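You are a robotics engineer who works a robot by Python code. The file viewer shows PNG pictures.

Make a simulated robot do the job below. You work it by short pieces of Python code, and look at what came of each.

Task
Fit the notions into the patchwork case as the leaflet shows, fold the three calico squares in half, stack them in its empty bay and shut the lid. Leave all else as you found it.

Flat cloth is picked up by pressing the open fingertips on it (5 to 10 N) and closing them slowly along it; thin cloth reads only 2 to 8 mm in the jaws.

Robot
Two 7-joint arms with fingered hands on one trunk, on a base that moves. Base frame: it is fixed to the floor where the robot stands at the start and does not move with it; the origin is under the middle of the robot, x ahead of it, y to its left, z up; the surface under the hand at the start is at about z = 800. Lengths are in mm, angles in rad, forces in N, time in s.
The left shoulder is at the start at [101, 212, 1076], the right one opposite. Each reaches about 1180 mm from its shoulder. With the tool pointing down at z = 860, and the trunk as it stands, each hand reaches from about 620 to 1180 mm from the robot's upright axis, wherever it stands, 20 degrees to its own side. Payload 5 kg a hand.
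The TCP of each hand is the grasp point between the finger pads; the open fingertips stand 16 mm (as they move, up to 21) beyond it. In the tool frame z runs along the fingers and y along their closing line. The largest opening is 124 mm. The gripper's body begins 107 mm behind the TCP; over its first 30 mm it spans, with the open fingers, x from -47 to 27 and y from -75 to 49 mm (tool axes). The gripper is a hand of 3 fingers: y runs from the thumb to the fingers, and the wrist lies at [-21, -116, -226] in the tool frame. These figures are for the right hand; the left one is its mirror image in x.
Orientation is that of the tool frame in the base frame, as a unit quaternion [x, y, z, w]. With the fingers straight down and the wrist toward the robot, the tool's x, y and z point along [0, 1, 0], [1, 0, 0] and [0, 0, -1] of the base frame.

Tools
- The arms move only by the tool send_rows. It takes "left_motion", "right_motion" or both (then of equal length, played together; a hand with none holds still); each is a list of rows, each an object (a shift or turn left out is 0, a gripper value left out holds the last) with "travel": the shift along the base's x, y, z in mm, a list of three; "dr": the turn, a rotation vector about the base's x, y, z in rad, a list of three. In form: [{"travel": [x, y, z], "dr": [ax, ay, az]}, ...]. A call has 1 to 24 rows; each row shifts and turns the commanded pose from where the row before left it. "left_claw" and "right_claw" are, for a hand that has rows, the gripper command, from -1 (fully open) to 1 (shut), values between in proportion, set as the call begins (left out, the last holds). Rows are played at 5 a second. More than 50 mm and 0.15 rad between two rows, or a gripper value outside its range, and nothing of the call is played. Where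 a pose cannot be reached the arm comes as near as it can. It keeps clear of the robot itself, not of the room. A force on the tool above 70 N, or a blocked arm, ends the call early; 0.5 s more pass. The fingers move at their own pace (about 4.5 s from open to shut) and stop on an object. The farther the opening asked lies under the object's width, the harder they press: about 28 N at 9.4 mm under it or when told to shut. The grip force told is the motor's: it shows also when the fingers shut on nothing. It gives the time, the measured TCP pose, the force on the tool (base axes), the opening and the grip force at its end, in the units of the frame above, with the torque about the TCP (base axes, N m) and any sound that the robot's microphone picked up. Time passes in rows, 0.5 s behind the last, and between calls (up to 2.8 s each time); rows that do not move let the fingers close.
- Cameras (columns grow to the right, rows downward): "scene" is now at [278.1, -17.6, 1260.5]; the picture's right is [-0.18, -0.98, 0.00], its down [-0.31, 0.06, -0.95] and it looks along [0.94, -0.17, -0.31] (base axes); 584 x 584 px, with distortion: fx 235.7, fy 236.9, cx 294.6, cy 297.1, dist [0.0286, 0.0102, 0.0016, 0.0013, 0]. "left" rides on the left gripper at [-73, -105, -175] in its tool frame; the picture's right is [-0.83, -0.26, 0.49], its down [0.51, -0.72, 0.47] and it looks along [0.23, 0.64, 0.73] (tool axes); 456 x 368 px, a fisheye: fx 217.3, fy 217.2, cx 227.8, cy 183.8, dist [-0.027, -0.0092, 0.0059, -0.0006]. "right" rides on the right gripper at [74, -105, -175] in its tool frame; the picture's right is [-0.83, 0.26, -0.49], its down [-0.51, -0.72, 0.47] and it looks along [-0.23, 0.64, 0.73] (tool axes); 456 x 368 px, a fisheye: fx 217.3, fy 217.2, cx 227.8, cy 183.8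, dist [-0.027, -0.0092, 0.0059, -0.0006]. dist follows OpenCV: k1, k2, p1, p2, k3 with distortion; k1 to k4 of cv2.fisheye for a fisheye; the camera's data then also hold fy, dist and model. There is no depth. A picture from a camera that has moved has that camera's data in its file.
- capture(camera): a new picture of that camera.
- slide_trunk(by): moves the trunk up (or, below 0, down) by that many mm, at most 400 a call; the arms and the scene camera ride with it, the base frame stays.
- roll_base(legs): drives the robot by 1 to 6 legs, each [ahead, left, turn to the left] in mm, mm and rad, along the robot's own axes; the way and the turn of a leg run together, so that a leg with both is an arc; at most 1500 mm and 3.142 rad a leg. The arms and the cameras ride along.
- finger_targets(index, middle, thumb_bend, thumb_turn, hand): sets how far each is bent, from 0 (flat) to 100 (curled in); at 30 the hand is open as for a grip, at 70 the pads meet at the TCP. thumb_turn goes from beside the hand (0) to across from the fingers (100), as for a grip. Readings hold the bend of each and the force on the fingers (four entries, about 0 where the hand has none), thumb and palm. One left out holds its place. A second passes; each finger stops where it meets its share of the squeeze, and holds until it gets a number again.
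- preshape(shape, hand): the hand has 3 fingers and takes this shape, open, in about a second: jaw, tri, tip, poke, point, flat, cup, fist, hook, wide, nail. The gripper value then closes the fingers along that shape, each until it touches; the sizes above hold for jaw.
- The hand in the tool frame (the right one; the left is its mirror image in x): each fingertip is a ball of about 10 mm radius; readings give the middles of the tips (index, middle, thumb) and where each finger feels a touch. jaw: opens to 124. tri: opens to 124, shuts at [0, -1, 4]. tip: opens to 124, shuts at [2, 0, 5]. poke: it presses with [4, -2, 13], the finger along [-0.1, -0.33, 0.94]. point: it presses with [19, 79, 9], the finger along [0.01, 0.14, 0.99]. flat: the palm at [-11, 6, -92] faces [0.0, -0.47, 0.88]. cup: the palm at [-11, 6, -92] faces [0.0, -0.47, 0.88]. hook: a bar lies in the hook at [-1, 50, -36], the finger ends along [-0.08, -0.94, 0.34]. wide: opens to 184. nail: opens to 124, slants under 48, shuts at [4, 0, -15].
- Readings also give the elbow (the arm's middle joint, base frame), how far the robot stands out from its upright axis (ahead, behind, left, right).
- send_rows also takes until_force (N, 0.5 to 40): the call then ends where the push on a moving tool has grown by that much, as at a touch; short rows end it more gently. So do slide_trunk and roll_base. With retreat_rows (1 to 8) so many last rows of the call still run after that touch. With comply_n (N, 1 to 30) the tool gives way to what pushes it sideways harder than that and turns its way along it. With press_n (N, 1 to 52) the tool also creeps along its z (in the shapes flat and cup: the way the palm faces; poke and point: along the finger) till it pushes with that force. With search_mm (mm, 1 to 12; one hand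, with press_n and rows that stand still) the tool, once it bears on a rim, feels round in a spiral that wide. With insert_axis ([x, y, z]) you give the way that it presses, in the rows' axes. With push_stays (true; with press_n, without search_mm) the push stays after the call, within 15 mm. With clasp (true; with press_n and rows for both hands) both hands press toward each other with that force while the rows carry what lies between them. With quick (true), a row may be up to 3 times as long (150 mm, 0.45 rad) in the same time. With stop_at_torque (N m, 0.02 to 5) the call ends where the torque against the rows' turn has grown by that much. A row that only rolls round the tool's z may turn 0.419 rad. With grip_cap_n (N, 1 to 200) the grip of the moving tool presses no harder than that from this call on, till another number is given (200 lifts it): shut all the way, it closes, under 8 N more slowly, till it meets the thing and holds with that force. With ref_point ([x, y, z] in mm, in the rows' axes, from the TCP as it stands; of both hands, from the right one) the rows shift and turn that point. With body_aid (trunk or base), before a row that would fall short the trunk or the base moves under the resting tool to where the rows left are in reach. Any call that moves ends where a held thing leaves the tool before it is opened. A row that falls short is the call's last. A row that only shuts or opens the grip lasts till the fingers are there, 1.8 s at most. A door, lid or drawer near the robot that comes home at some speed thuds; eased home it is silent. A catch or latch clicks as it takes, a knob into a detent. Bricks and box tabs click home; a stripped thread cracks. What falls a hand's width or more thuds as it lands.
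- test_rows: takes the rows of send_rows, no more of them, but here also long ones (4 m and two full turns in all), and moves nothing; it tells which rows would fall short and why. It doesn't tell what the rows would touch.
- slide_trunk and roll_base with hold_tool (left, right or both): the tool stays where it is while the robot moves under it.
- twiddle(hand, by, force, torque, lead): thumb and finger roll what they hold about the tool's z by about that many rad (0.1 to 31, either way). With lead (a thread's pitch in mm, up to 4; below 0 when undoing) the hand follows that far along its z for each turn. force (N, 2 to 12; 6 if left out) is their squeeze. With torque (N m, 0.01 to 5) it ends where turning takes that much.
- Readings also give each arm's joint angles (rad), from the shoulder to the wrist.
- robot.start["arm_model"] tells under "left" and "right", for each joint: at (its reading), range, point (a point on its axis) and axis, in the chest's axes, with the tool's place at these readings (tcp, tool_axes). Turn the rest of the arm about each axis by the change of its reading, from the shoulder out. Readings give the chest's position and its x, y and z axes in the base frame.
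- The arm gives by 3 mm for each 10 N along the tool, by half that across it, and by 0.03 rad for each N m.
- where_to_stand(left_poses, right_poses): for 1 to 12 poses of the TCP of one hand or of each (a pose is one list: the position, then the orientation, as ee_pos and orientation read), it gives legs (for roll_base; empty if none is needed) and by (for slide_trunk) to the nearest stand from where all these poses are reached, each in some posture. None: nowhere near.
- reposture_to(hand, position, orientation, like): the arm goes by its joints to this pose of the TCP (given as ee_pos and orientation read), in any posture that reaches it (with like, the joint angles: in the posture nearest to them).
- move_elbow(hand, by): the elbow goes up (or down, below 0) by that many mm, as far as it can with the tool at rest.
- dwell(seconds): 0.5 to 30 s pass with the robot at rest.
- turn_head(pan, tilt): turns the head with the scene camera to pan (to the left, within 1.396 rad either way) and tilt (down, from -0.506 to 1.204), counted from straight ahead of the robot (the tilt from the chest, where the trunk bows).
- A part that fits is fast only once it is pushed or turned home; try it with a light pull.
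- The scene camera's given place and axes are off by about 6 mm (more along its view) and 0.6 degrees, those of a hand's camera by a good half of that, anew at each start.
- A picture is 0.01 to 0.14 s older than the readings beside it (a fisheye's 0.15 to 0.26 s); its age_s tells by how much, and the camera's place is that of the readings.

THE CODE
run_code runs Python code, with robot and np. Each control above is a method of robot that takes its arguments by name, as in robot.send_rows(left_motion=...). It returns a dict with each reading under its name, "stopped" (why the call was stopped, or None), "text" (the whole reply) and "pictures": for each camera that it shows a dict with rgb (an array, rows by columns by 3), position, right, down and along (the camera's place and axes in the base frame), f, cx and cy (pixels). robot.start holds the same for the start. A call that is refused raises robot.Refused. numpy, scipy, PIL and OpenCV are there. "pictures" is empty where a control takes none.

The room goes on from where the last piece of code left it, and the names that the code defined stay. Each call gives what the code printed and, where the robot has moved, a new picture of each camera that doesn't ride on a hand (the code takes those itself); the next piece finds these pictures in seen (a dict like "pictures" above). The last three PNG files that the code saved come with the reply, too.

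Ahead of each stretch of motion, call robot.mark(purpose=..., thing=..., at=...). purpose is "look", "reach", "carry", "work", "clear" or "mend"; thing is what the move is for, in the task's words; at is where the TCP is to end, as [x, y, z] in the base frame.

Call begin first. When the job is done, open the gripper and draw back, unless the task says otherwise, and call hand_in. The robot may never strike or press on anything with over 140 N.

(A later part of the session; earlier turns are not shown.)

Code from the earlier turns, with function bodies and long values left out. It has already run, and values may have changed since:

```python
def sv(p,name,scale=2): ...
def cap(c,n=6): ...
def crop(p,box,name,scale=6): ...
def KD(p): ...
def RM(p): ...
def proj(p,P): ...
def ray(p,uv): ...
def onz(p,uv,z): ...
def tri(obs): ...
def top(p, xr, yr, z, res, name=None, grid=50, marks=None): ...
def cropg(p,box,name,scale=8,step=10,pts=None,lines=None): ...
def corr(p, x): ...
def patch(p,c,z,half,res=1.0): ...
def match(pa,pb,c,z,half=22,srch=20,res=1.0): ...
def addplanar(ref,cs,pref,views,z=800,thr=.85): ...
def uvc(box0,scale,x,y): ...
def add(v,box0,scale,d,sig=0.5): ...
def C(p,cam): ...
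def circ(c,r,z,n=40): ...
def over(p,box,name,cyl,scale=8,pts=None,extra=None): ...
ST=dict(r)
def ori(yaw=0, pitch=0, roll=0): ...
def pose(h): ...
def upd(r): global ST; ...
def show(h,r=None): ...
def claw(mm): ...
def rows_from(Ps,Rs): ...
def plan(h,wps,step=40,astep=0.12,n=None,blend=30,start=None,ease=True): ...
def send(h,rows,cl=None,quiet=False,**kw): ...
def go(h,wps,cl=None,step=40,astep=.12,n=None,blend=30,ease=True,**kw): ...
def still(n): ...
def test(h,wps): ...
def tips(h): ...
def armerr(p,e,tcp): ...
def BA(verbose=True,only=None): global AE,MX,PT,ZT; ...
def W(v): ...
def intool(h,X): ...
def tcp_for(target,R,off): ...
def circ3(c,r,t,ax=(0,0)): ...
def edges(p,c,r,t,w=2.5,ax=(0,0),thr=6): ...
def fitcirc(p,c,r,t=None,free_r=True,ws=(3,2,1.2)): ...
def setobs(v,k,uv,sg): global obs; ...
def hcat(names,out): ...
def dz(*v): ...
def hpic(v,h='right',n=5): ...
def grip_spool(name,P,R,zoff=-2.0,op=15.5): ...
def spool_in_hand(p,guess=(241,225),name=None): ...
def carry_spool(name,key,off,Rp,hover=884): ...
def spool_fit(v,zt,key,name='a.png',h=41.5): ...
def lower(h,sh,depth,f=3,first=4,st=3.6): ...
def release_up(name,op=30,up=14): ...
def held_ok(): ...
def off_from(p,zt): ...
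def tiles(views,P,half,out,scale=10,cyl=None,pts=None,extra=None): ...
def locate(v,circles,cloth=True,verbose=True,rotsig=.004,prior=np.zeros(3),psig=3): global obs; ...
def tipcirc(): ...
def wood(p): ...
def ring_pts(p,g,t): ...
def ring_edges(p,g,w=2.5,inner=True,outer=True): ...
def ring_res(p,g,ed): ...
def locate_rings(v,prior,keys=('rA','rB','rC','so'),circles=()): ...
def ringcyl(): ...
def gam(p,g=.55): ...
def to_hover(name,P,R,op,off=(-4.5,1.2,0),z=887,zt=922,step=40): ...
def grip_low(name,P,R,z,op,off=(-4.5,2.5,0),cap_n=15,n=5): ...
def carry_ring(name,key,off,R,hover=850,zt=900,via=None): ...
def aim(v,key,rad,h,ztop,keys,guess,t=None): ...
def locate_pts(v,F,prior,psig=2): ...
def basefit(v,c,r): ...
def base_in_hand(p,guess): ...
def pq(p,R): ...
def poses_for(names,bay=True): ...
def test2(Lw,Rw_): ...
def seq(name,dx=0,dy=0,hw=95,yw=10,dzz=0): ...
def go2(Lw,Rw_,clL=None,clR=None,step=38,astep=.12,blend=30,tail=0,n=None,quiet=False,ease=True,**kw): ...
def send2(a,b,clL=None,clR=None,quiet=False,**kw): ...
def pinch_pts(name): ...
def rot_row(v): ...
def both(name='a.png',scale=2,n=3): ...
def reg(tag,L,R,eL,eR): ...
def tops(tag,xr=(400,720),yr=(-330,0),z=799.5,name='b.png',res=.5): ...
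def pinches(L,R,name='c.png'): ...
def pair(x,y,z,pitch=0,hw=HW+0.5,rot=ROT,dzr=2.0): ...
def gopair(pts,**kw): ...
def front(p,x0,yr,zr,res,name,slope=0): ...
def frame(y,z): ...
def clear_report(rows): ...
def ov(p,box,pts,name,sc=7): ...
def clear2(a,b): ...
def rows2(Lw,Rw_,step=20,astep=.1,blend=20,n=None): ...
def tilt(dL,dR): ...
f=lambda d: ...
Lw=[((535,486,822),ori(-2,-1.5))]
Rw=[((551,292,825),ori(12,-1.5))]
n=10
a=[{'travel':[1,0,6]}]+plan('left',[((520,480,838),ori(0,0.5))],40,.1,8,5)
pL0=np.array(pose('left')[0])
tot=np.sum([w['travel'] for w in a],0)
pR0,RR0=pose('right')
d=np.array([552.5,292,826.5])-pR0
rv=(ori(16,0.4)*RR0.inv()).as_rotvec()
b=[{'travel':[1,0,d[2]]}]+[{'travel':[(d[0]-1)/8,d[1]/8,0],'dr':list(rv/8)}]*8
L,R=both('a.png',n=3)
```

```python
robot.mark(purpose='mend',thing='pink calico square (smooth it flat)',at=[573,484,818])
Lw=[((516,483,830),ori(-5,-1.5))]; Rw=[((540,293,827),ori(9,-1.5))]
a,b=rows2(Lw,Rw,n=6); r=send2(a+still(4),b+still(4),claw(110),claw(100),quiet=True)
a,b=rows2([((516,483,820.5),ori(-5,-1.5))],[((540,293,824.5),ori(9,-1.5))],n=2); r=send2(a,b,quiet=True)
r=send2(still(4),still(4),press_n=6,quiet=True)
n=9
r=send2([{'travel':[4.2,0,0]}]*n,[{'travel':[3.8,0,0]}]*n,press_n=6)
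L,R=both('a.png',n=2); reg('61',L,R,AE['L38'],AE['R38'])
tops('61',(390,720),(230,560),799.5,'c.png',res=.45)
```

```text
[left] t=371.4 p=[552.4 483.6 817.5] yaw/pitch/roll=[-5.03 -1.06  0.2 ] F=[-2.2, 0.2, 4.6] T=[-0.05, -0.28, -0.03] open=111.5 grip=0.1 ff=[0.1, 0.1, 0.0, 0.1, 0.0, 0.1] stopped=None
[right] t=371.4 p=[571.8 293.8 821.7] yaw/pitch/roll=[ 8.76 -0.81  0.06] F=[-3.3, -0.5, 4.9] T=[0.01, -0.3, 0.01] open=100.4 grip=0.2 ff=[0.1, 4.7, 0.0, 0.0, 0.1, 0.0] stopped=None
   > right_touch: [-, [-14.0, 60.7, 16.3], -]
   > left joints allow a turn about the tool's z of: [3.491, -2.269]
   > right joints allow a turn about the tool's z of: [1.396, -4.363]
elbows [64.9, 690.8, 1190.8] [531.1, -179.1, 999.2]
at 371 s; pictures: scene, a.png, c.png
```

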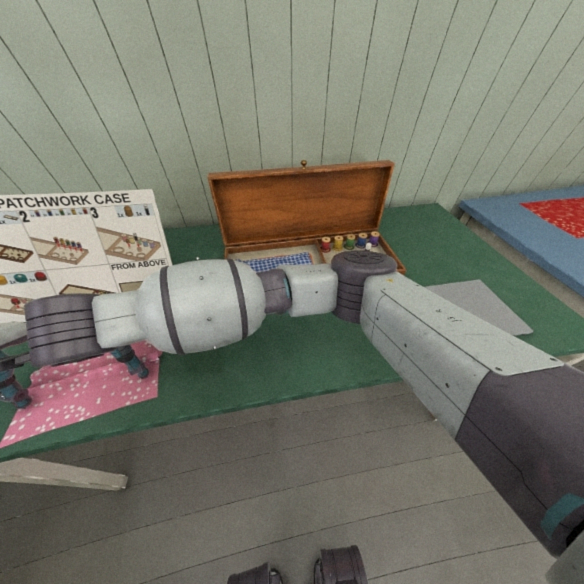

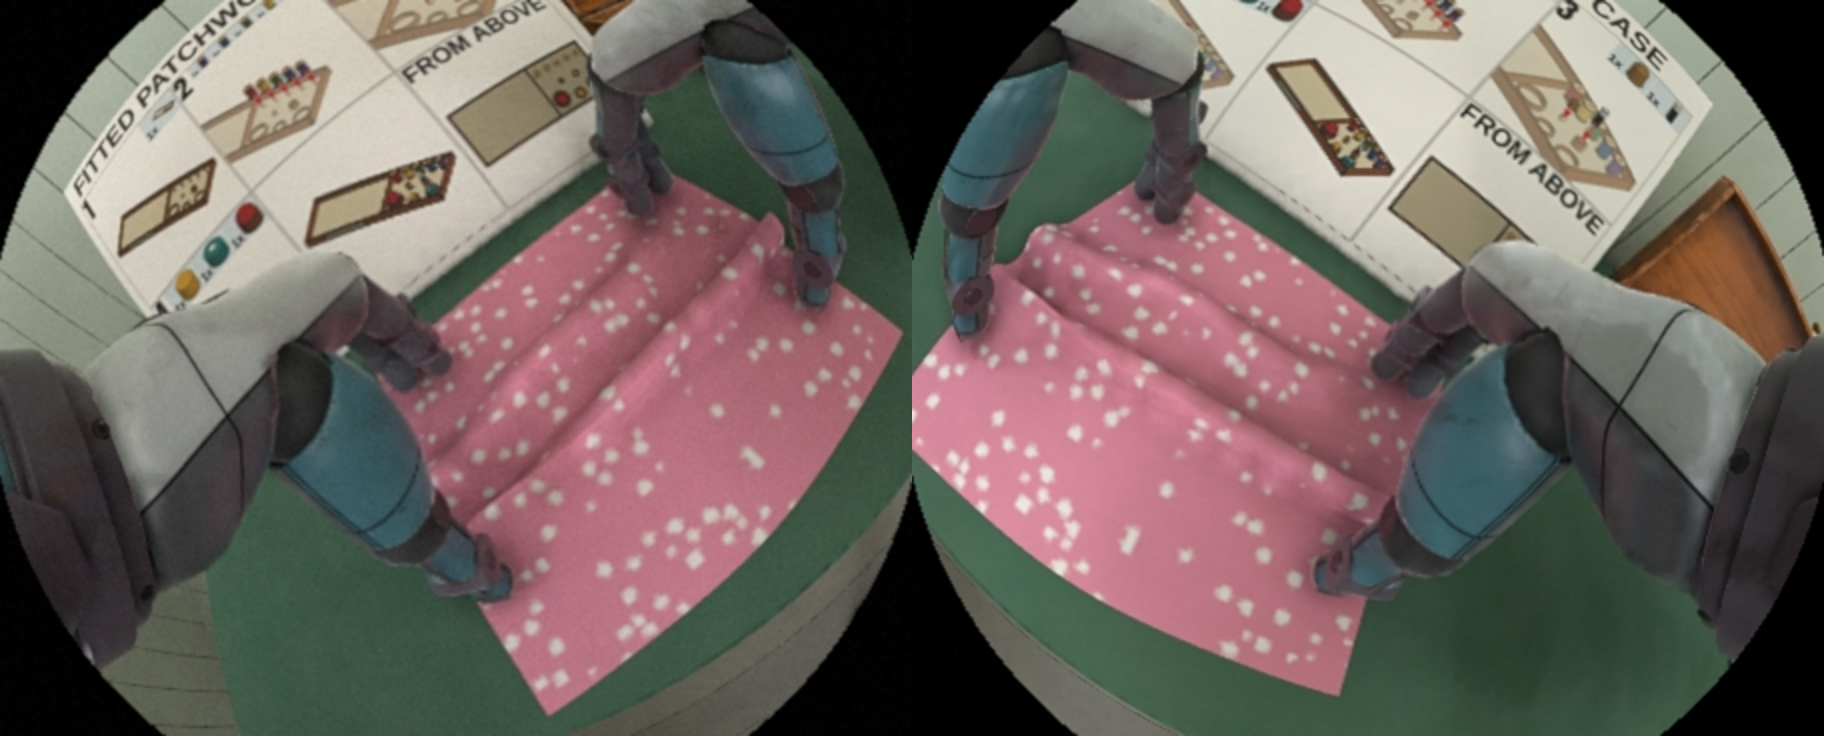

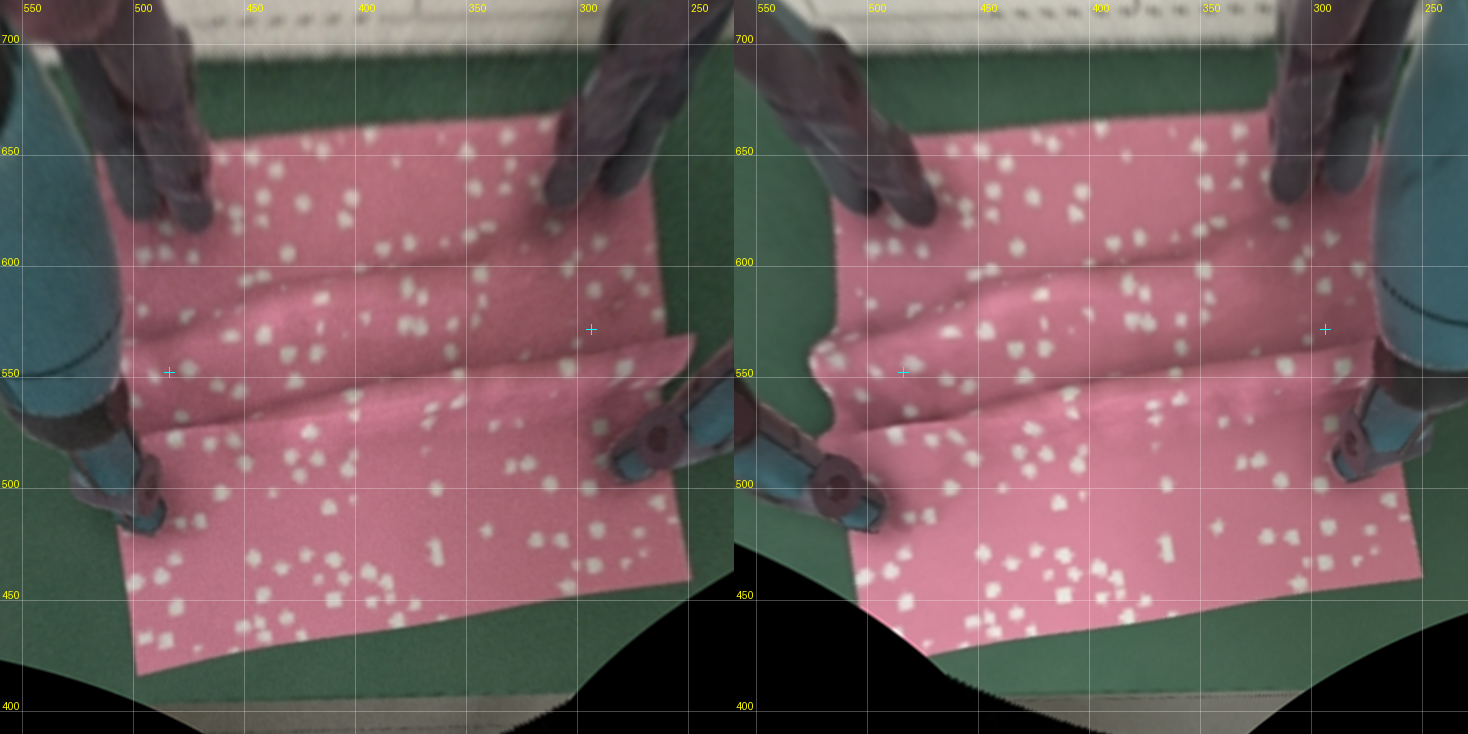

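```python
n=9
a=still(3)+[{'travel':[2.2,0,0]}]*n
b=[{'dr':[0,-np.radians(1.5),0]}]*2+still(1)+[{'travel':[-4.6,0,0]}]*n
r=send2(a+still(1),b+still(1),press_n=6)
L,R=both('a.png',n=2); reg('62',L,R,AE['L38'],AE['R38'])
tops('62',(390,720),(230,560),799.5,'c.png',res=.45)
```

```text
[left] t=374.5 p=[572.6 483.7 817.3] yaw/pitch/roll=[-5.03 -0.82  0.29] F=[-3.6, -0.1, 4.7] T=[0.02, -0.33, 0.03] open=111.3 grip=0.1 ff=[0.0, 0.0, 0.1, 0.0, 0.0, 0.1] stopped=None
[right] t=374.5 p=[533.  292.7 819.8] yaw/pitch/roll=[ 8.76  1.52 -0.36] F=[2.7, -0.3, 7.5] T=[-0.04, 0.14, 0.07] open=102.2 grip=0.0 ff=[0.0, 0.0, 0.0, 0.1, 0.0, 0.0] stopped=None
   > left joints allow a turn about the tool's z of: [3.491, -2.269]
   > right joints allow a turn about the tool's z of: [1.047, -4.538]
elbows [82.2, 691.0, 1181.8] [524.9, -171.1, 986.9]
at 375 s; pictures: scene, a.png, c.png
```

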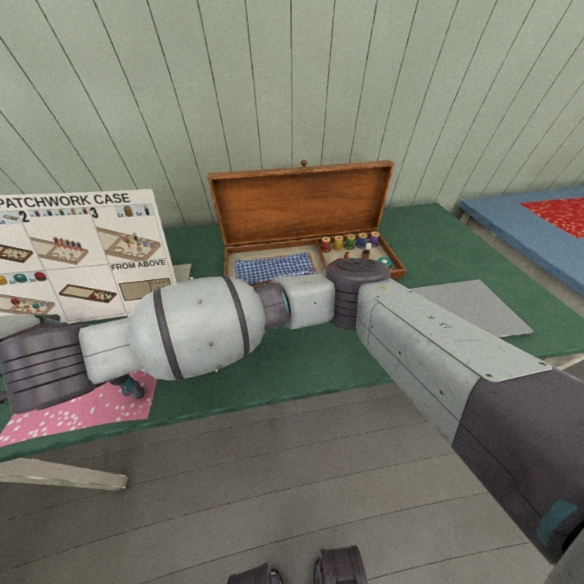

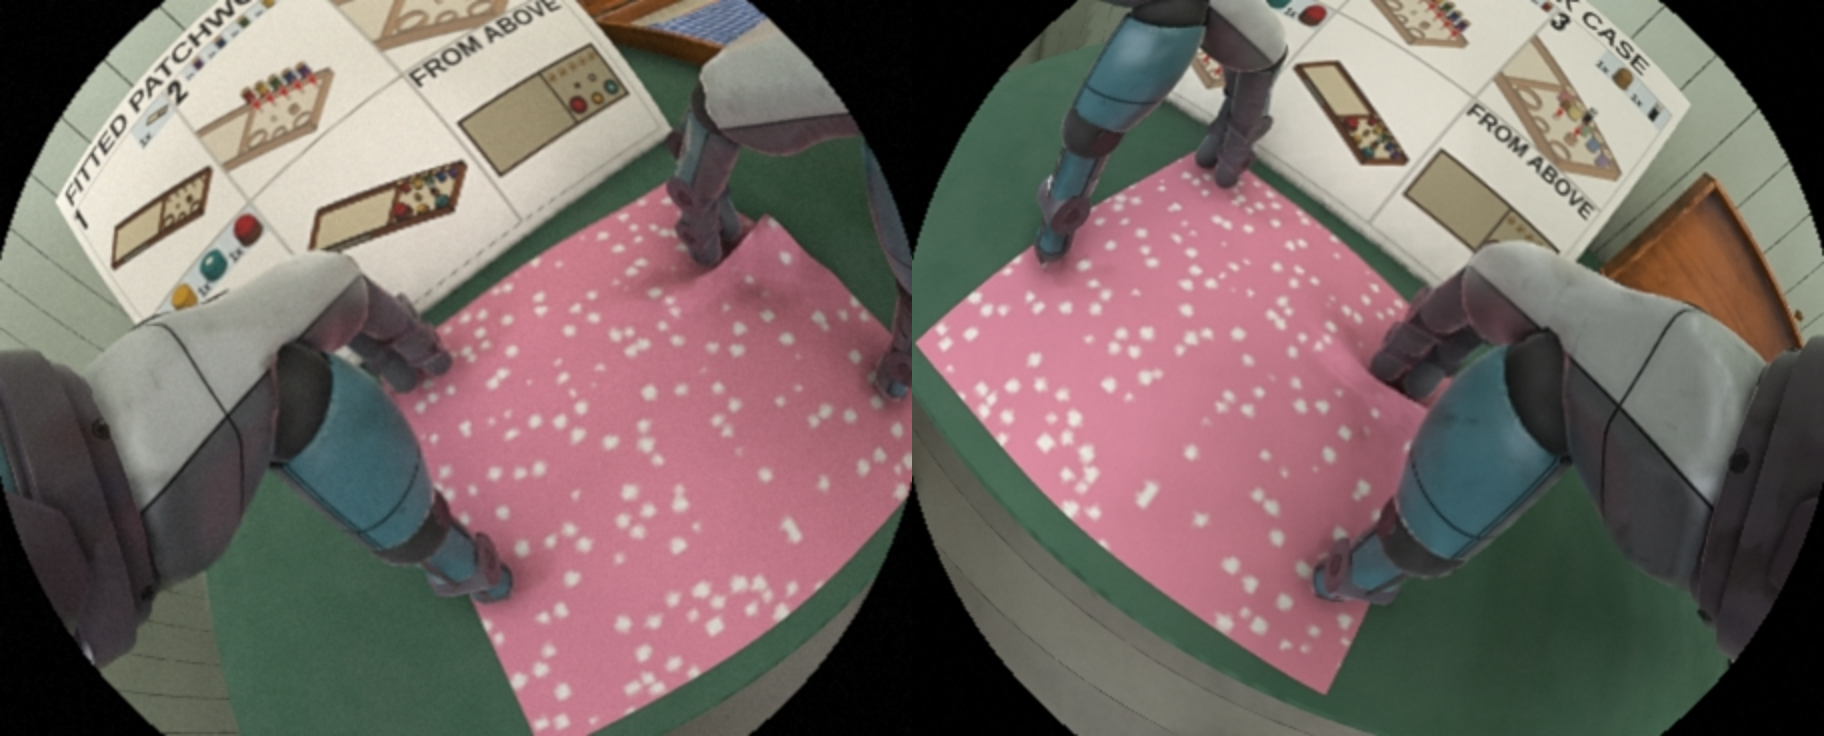

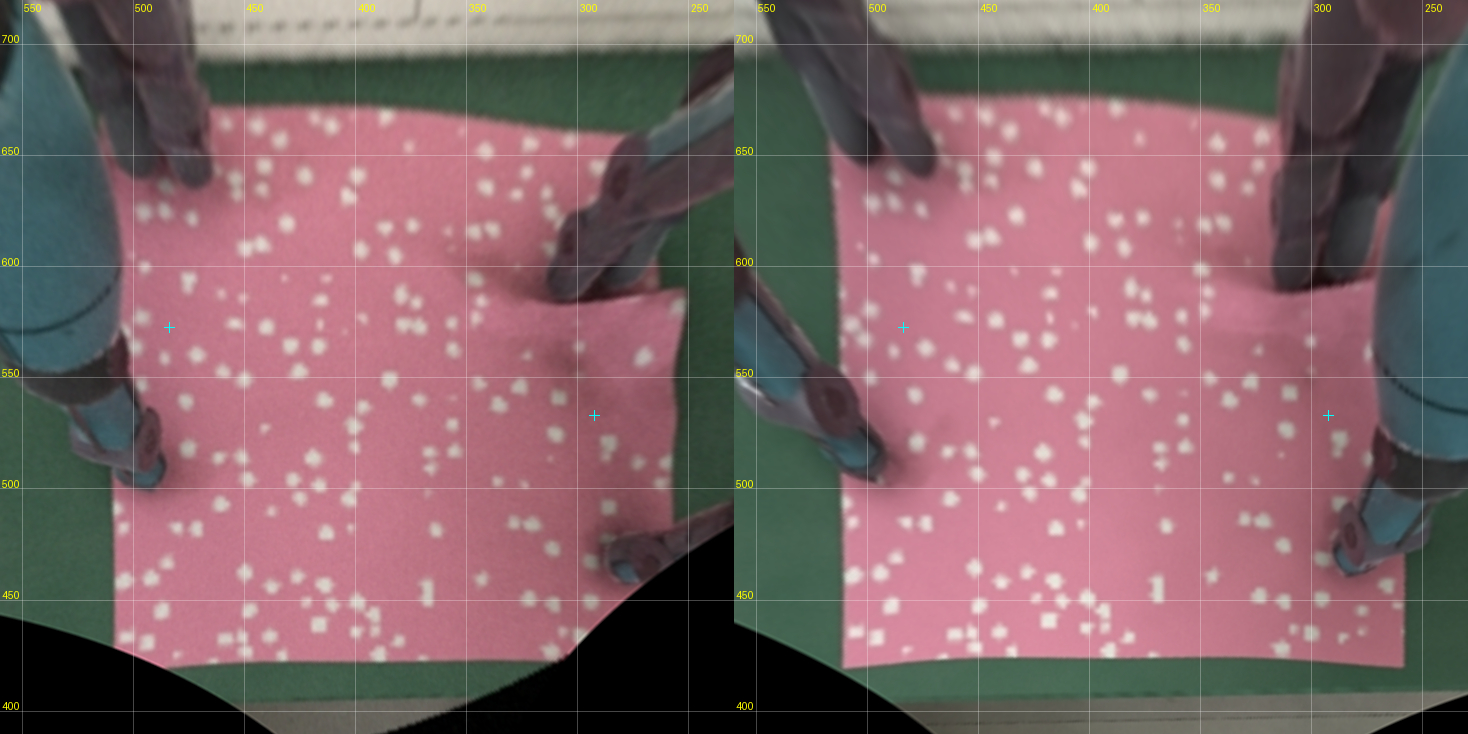

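```python
r=send('right',[{'dr':[0,np.radians(1.6),0]}]*2+[{'travel':[3.8,0,0]}]*5,press_n=6)
r=send2([{'travel':[0,0,8]}],[{'travel':[0,0,8]}],quiet=True)
robot.mark(purpose='reach',thing='pink calico square',at=[541,484,818])
a,b=rows2([((541,483.7,824),ori(-7,0.4))],[((548,291.5,826),ori(8.5,0.3))],n=5)
r=send2(a+still(6),b+still(6),claw(46),claw(46))
L,R=both('a.png',n=3); reg('63',L,R,AE['L38'],AE['R38'])
tops('63',(390,720),(230,560),799.5,'c.png',res=.45)
```

```text
[right] t=376.7 p=[549.8 293.5 822.3] yaw/pitch/roll=[ 9.01 -1.06  0.  ] F=[-4.2, -1.0, 6.4] T=[-0.04, -0.35, -0.06] open=99.8 grip=0.0 ff=[0.0, 0.0, 0.0, 0.0, 0.0, 0.1] stopped=None
   > right joints allow a turn about the tool's z of: [1.396, -4.363]
[left] t=379.9 p=[540.  483.3 824. ] yaw/pitch/roll=[-6.89  0.17 -0.15] F=[0.1, 0.2, 0.1] T=[-0.05, 0.02, -0.02] open=47.6 grip=0.0 ff=[0.0, 0.1, 0.0, 0.1, 0.0, 0.0] stopped=None
[right] t=379.9 p=[547.4 292.4 825.6] yaw/pitch/roll=[ 8.44  0.3  -0.35] F=[0.0, -0.3, 0.1] T=[0.04, -0.01, 0.04] open=46.5 grip=0.0 ff=[0.0, 0.0, 0.0, 0.0, 0.0, 0.1] stopped=None
   > left_mean force: [0.0, 0.14, 0.01]
   > right_mean force: [-0.07, -0.29, 0.07]
   > left joints allow a turn about the tool's z of: [3.491, -2.269]
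   > right joints allow a turn about the tool's z of: [1.396, -4.363]
elbows [48.3, 689.0, 1203.0] [526.1, -174.1, 987.0]
at 380 s; pictures: scene, a.png, c.png
```

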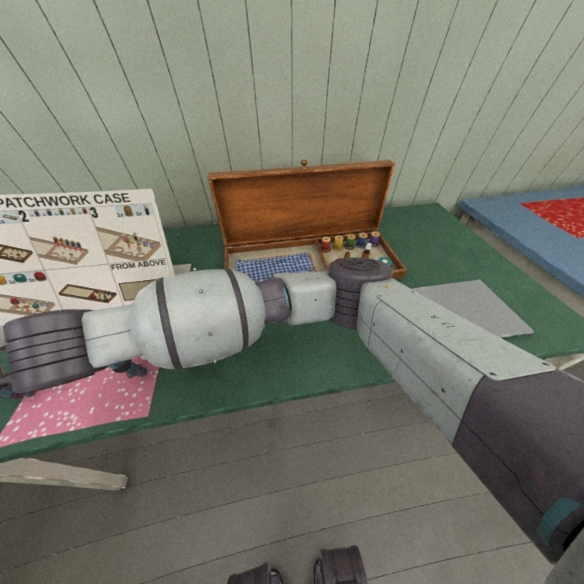

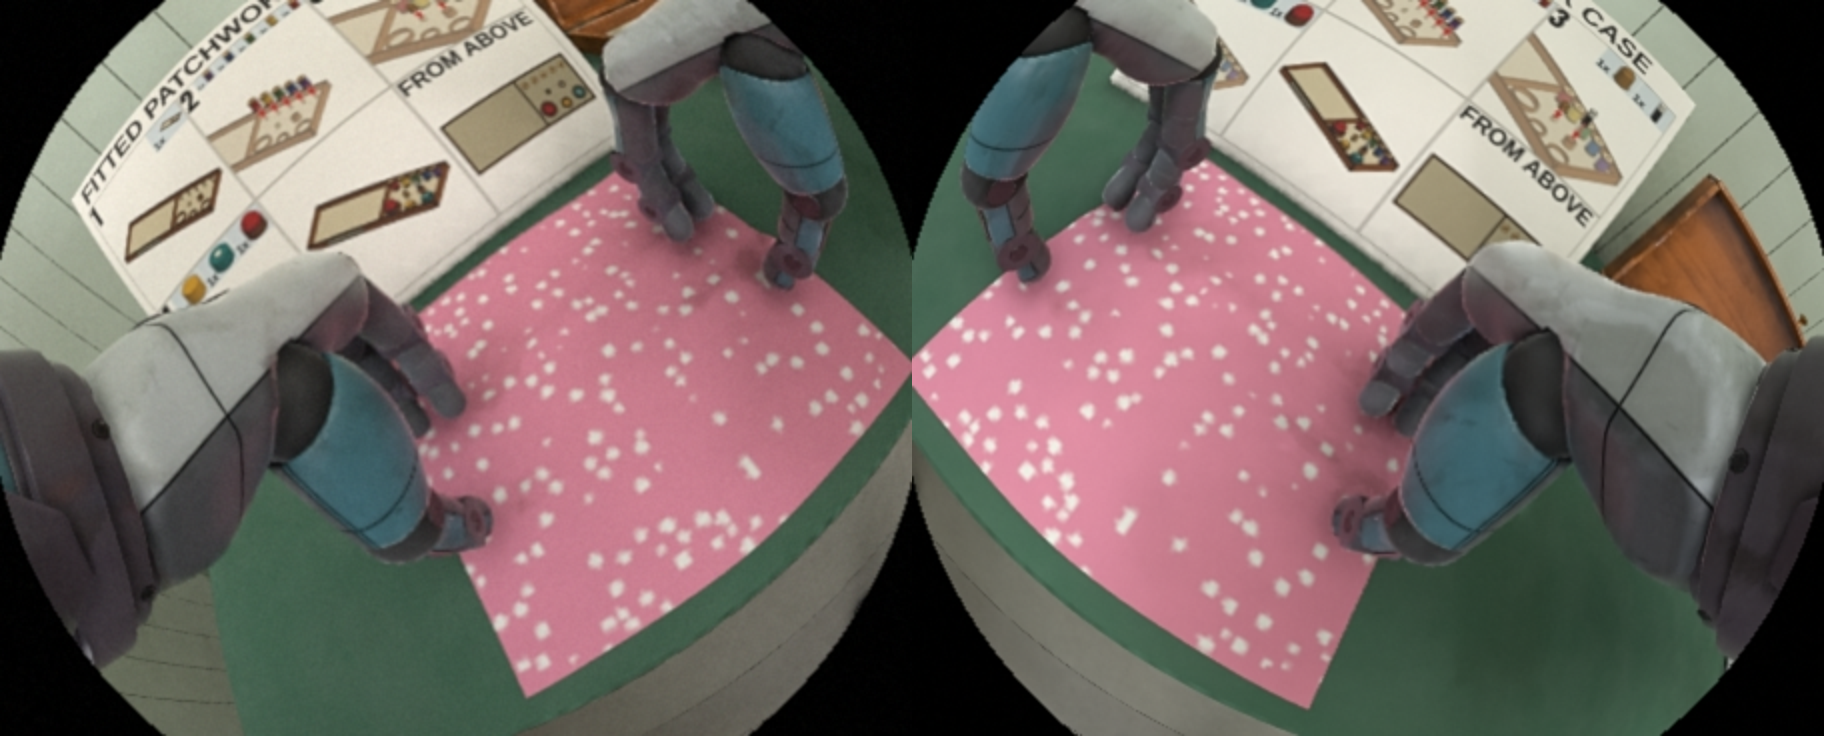

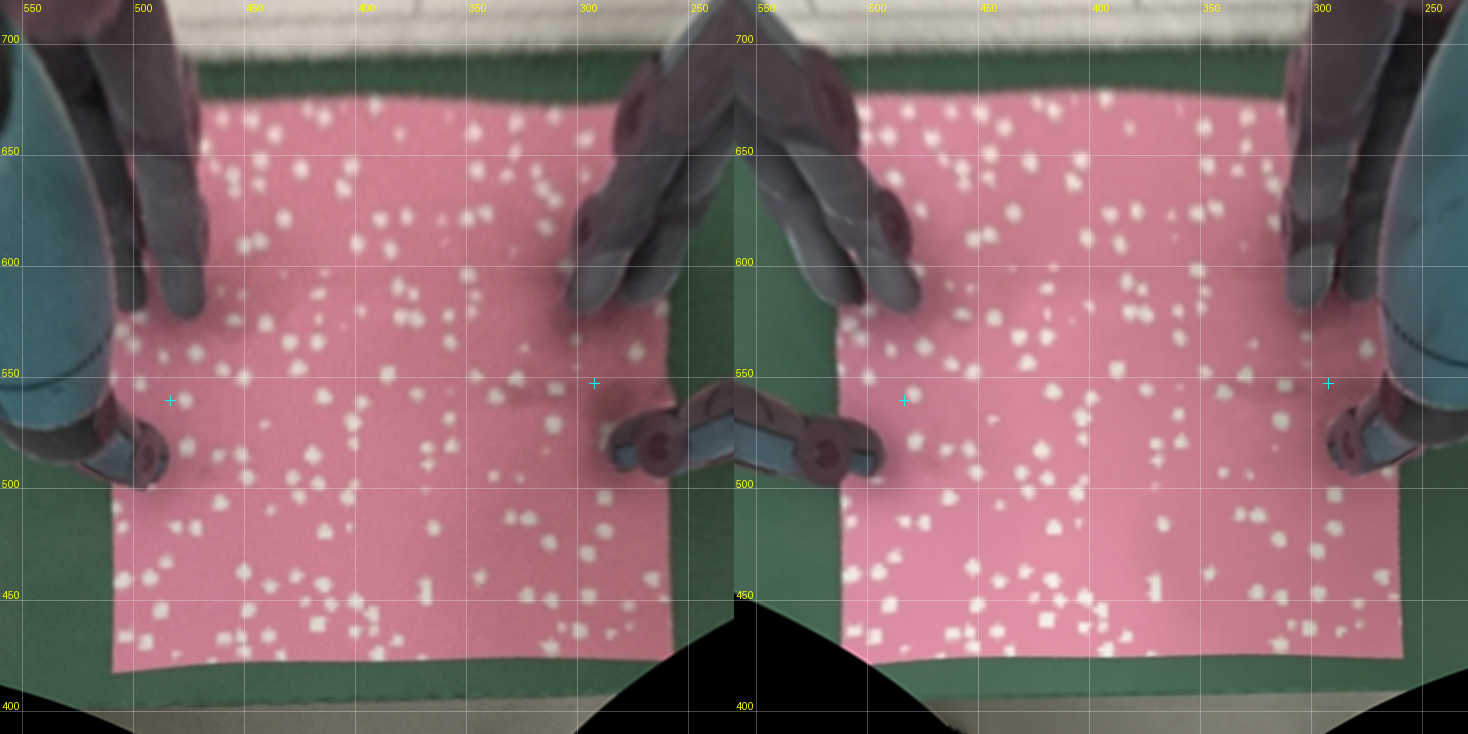

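```python
robot.mark(purpose='work',thing='pink calico square (pinch up its middle line)',at=[541,483,817])
r=send2([{'travel':[1,0,-2]}],[{'travel':[2.6,0,-1]}],quiet=True)
r=send2(still(5),still(5),press_n=8)
r=send2(still(10),still(10),1,1,press_n=7,grip_cap_n=25)
print(ST['left_fingertips'],ST['right_fingertips'])
if r['stopped']: r=send2(still(3),still(3)); print(ST['left_fingertips'],ST['right_fingertips'])
L,R=both('a.png',n=3); reg('64',L,R,AE['L38'],AE['R38'])
tops('64',(390,720),(230,560),799.5,'c.png',res=.45); pinches(L,R,'b.png')
```

```text
[left] t=382.0 p=[541.1 482.5 816.9] yaw/pitch/roll=[-6.81  0.01 -0.16] F=[0.2, 0.6, 9.0] T=[-0.01, 0.29, 0.0] open=46.0 grip=0.1 ff=[0.0, 0.0, 0.0, 0.0, 3.7, 0.0] stopped=None
[right] t=382.0 p=[549.9 292.1 820.7] yaw/pitch/roll=[ 8.51  0.63 -0.21] F=[0.0, -1.2, 8.3] T=[0.12, -0.22, 0.0] open=46.3 grip=0.0 ff=[4.7, 0.1, 0.0, 0.0, 0.1, 0.1] stopped=None
   > left_mean force: [0.36, 0.55, 5.01]
   > left_touch: [-, -, [-5.0, -38.2, 15.6]]
   > right_mean force: [0.25, -0.33, 5.27]
   > right_touch: [[12.6, 33.7, 15.7], -, -]
   > left joints allow a turn about the tool's z of: [3.491, -2.269]
   > right joints allow a turn about the tool's z of: [1.396, -4.363]
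elbows [52.9, 690.0, 1200.7] [523.9, -174.9, 984.0]
[left] t=387.4 p=[541.2 483.1 815.2] yaw/pitch/roll=[-6.97  0.49 -0.13] F=[-0.4, -1.3, 5.9] T=[-0.12, -0.11, -0.03] open=0.0 grip=24.7 ff=[0.0, 0.0, 0.1, 0.0, 0.0, 0.0] stopped=None
[right] t=387.4 p=[549.  292.5 819.9] yaw/pitch/roll=[ 8.44  0.39 -0.27] F=[-1.7, 0.6, 7.2] T=[0.01, 0.01, 0.02] open=0.0 grip=24.8 ff=[0.1, 0.0, 0.1, 0.1, 0.1, 0.1] stopped=None
   > left_mean force: [-0.68, -0.93, 6.69]
   > right_mean force: [-1.62, 0.44, 6.99]
   > left joints allow a turn about the tool's z of: [3.491, -2.269]
   > right joints allow a turn about the tool's z of: [1.396, -4.363]
elbows [51.9, 688.9, 1201.1] [524.0, -173.9, 983.2]
[[-9.1, 18.5, 3.3], [14.1, -6.2, 0.3], [-2.2, 5.2, 0.0]] [[8.4, -0.2, 5.1], [-15.9, 3.2, 4.9], [-4.1, -3.3, 1.7]]
at 387 s; pictures: scene, a.png, c.png, b.png
```

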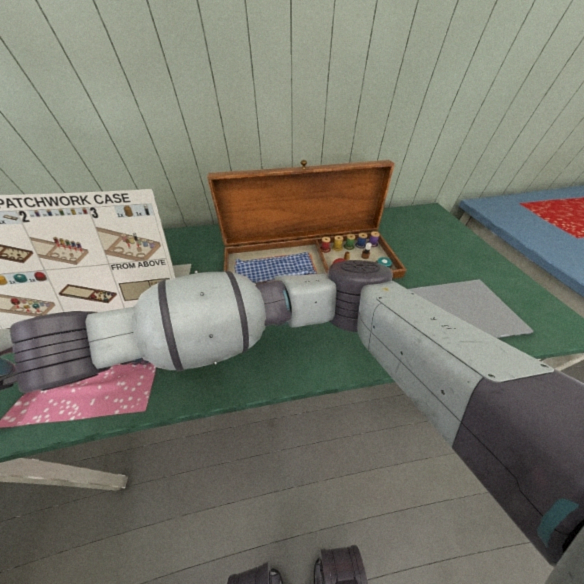

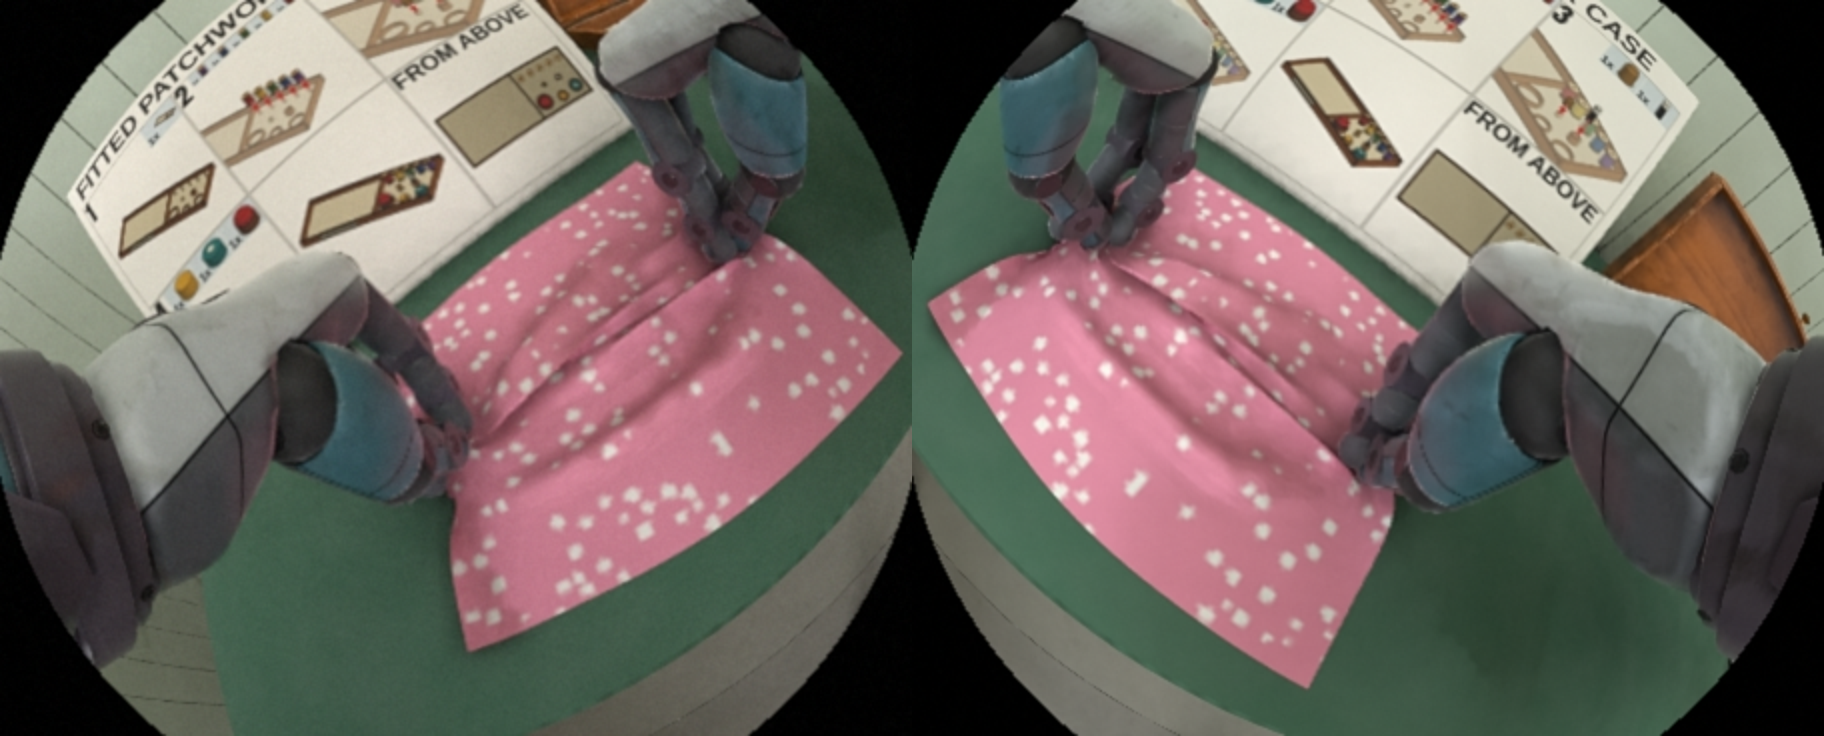

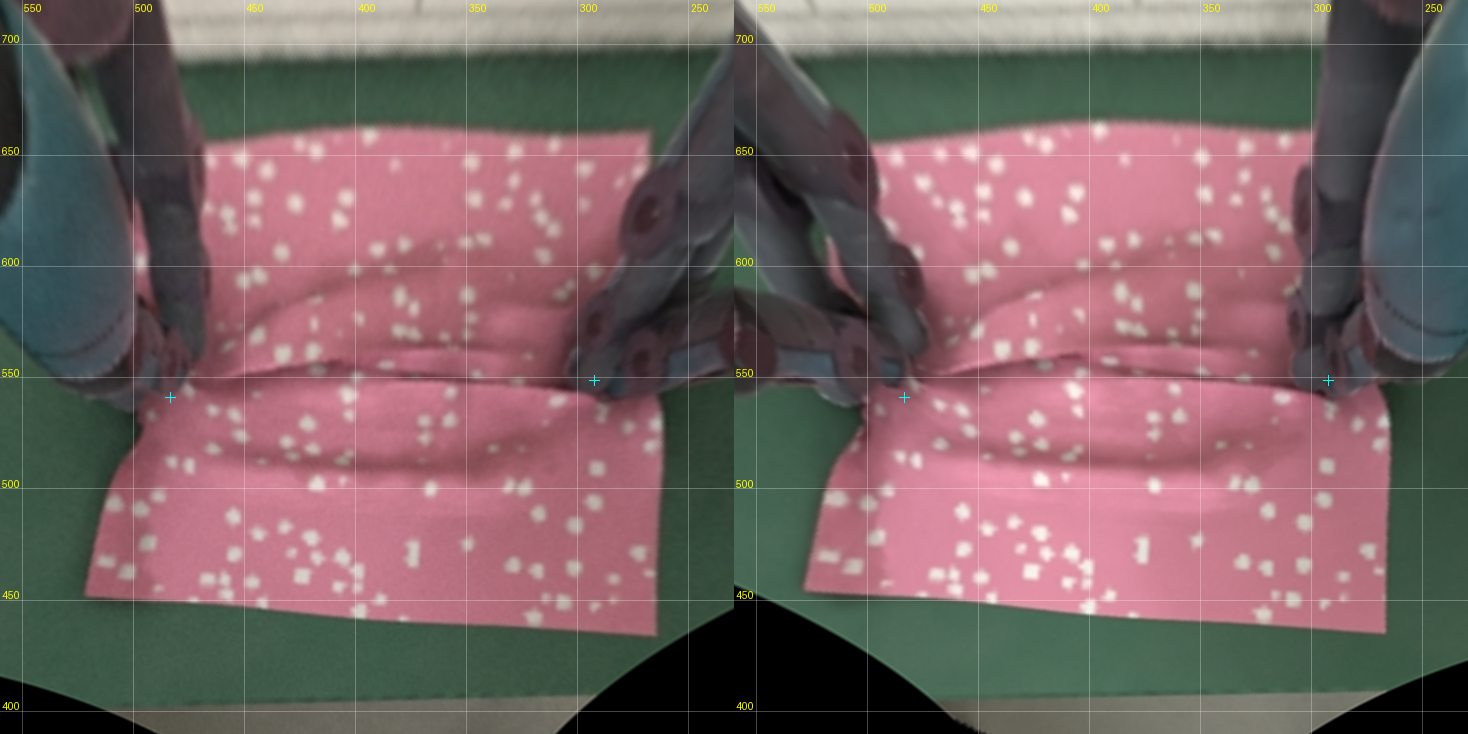

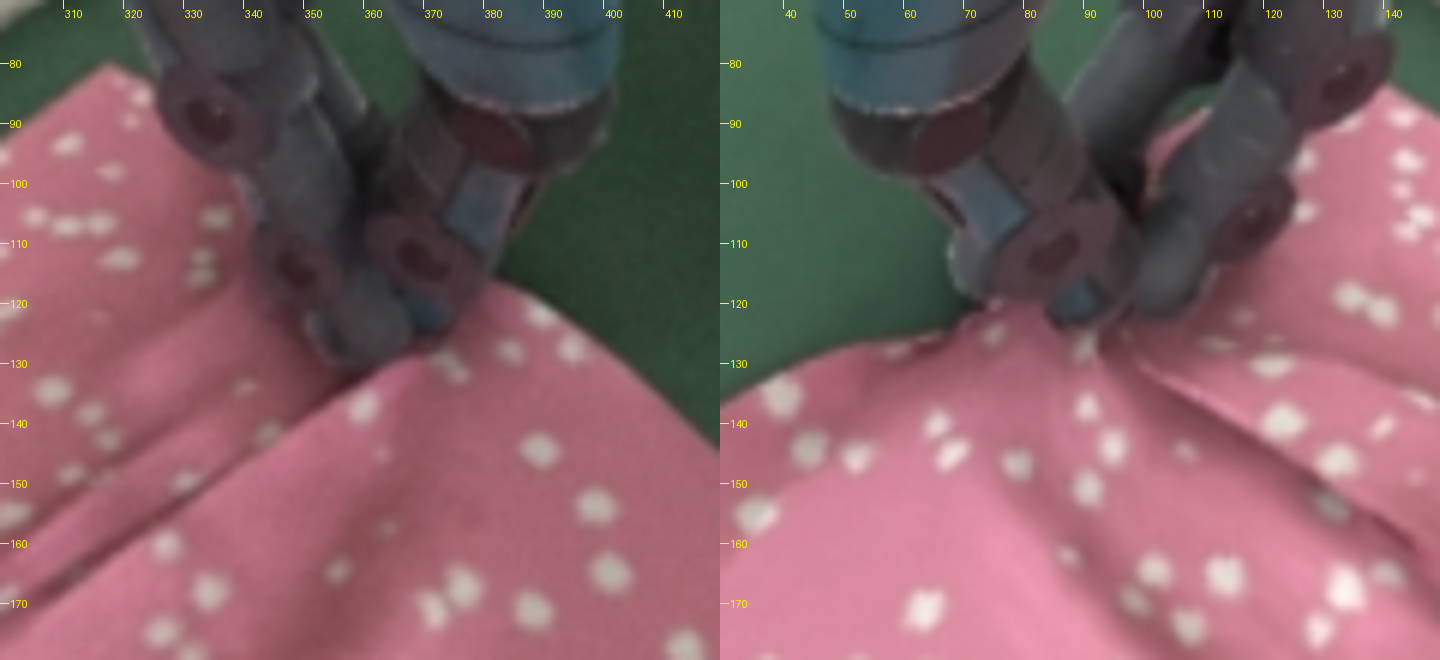

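```python
robot.mark(purpose='work',thing='pink calico square (fold by lifting its middle line)',at=[543,483,843])
r=send2([{'travel':[0,0,7]},{'travel':[0,-0.3,8]},{'travel':[0,-0.3,8]},{'travel':[0,-0.4,7]}]+still(2),[{'travel':[0,0,7]},{'travel':[0,0.3,8]},{'travel':[0,0.3,8]},{'travel':[0,0.4,7]}]+still(2))
print(ST['left_fingertips'],ST['right_fingertips'])
L,R=both('a.png',n=3); reg('65',L,R,AE['L38'],AE['R38'])
tops('65',(390,720),(230,560),799.5,'c.png',res=.45); pinches(L,R,'b.png')
```

```text
[left] t=389.1 p=[541.6 482.6 841.7] yaw/pitch/roll=[-6.89  0.26 -0.23] F=[-0.4, 0.0, -0.3] T=[-0.02, -0.08, 0.01] open=0.0 grip=25.2 ff=[0.0, 0.1, 0.1, 0.0, 0.1, 0.0] stopped=None
[right] t=389.1 p=[550.3 293.1 846.1] yaw/pitch/roll=[ 8.44  0.3  -0.35] F=[-0.2, -0.2, -0.1] T=[0.03, -0.05, 0.02] open=0.0 grip=2.5 ff=[0.1, 0.1, 0.0, 0.0, 0.0, 0.1] stopped=None
   > left_mean force: [-0.45, 0.0, -0.11]
   > right_mean force: [-0.06, -0.26, -0.03]
   > left joints allow a turn about the tool's z of: [3.491, -2.269]
   > right joints allow a turn about the tool's z of: [1.396, -4.363]
elbows [45.0, 687.8, 1208.2] [527.1, -169.9, 992.0]
[[-8.7, 19.5, 2.8], [14.1, -6.2, 0.3], [-2.4, 6.1, -1.0]] [[9.8, 2.7, 3.7], [-15.5, 6.0, 5.2], [-3.9, -4.0, 1.2]]
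at 389 s; pictures: scene, a.png, c.png, b.png
```

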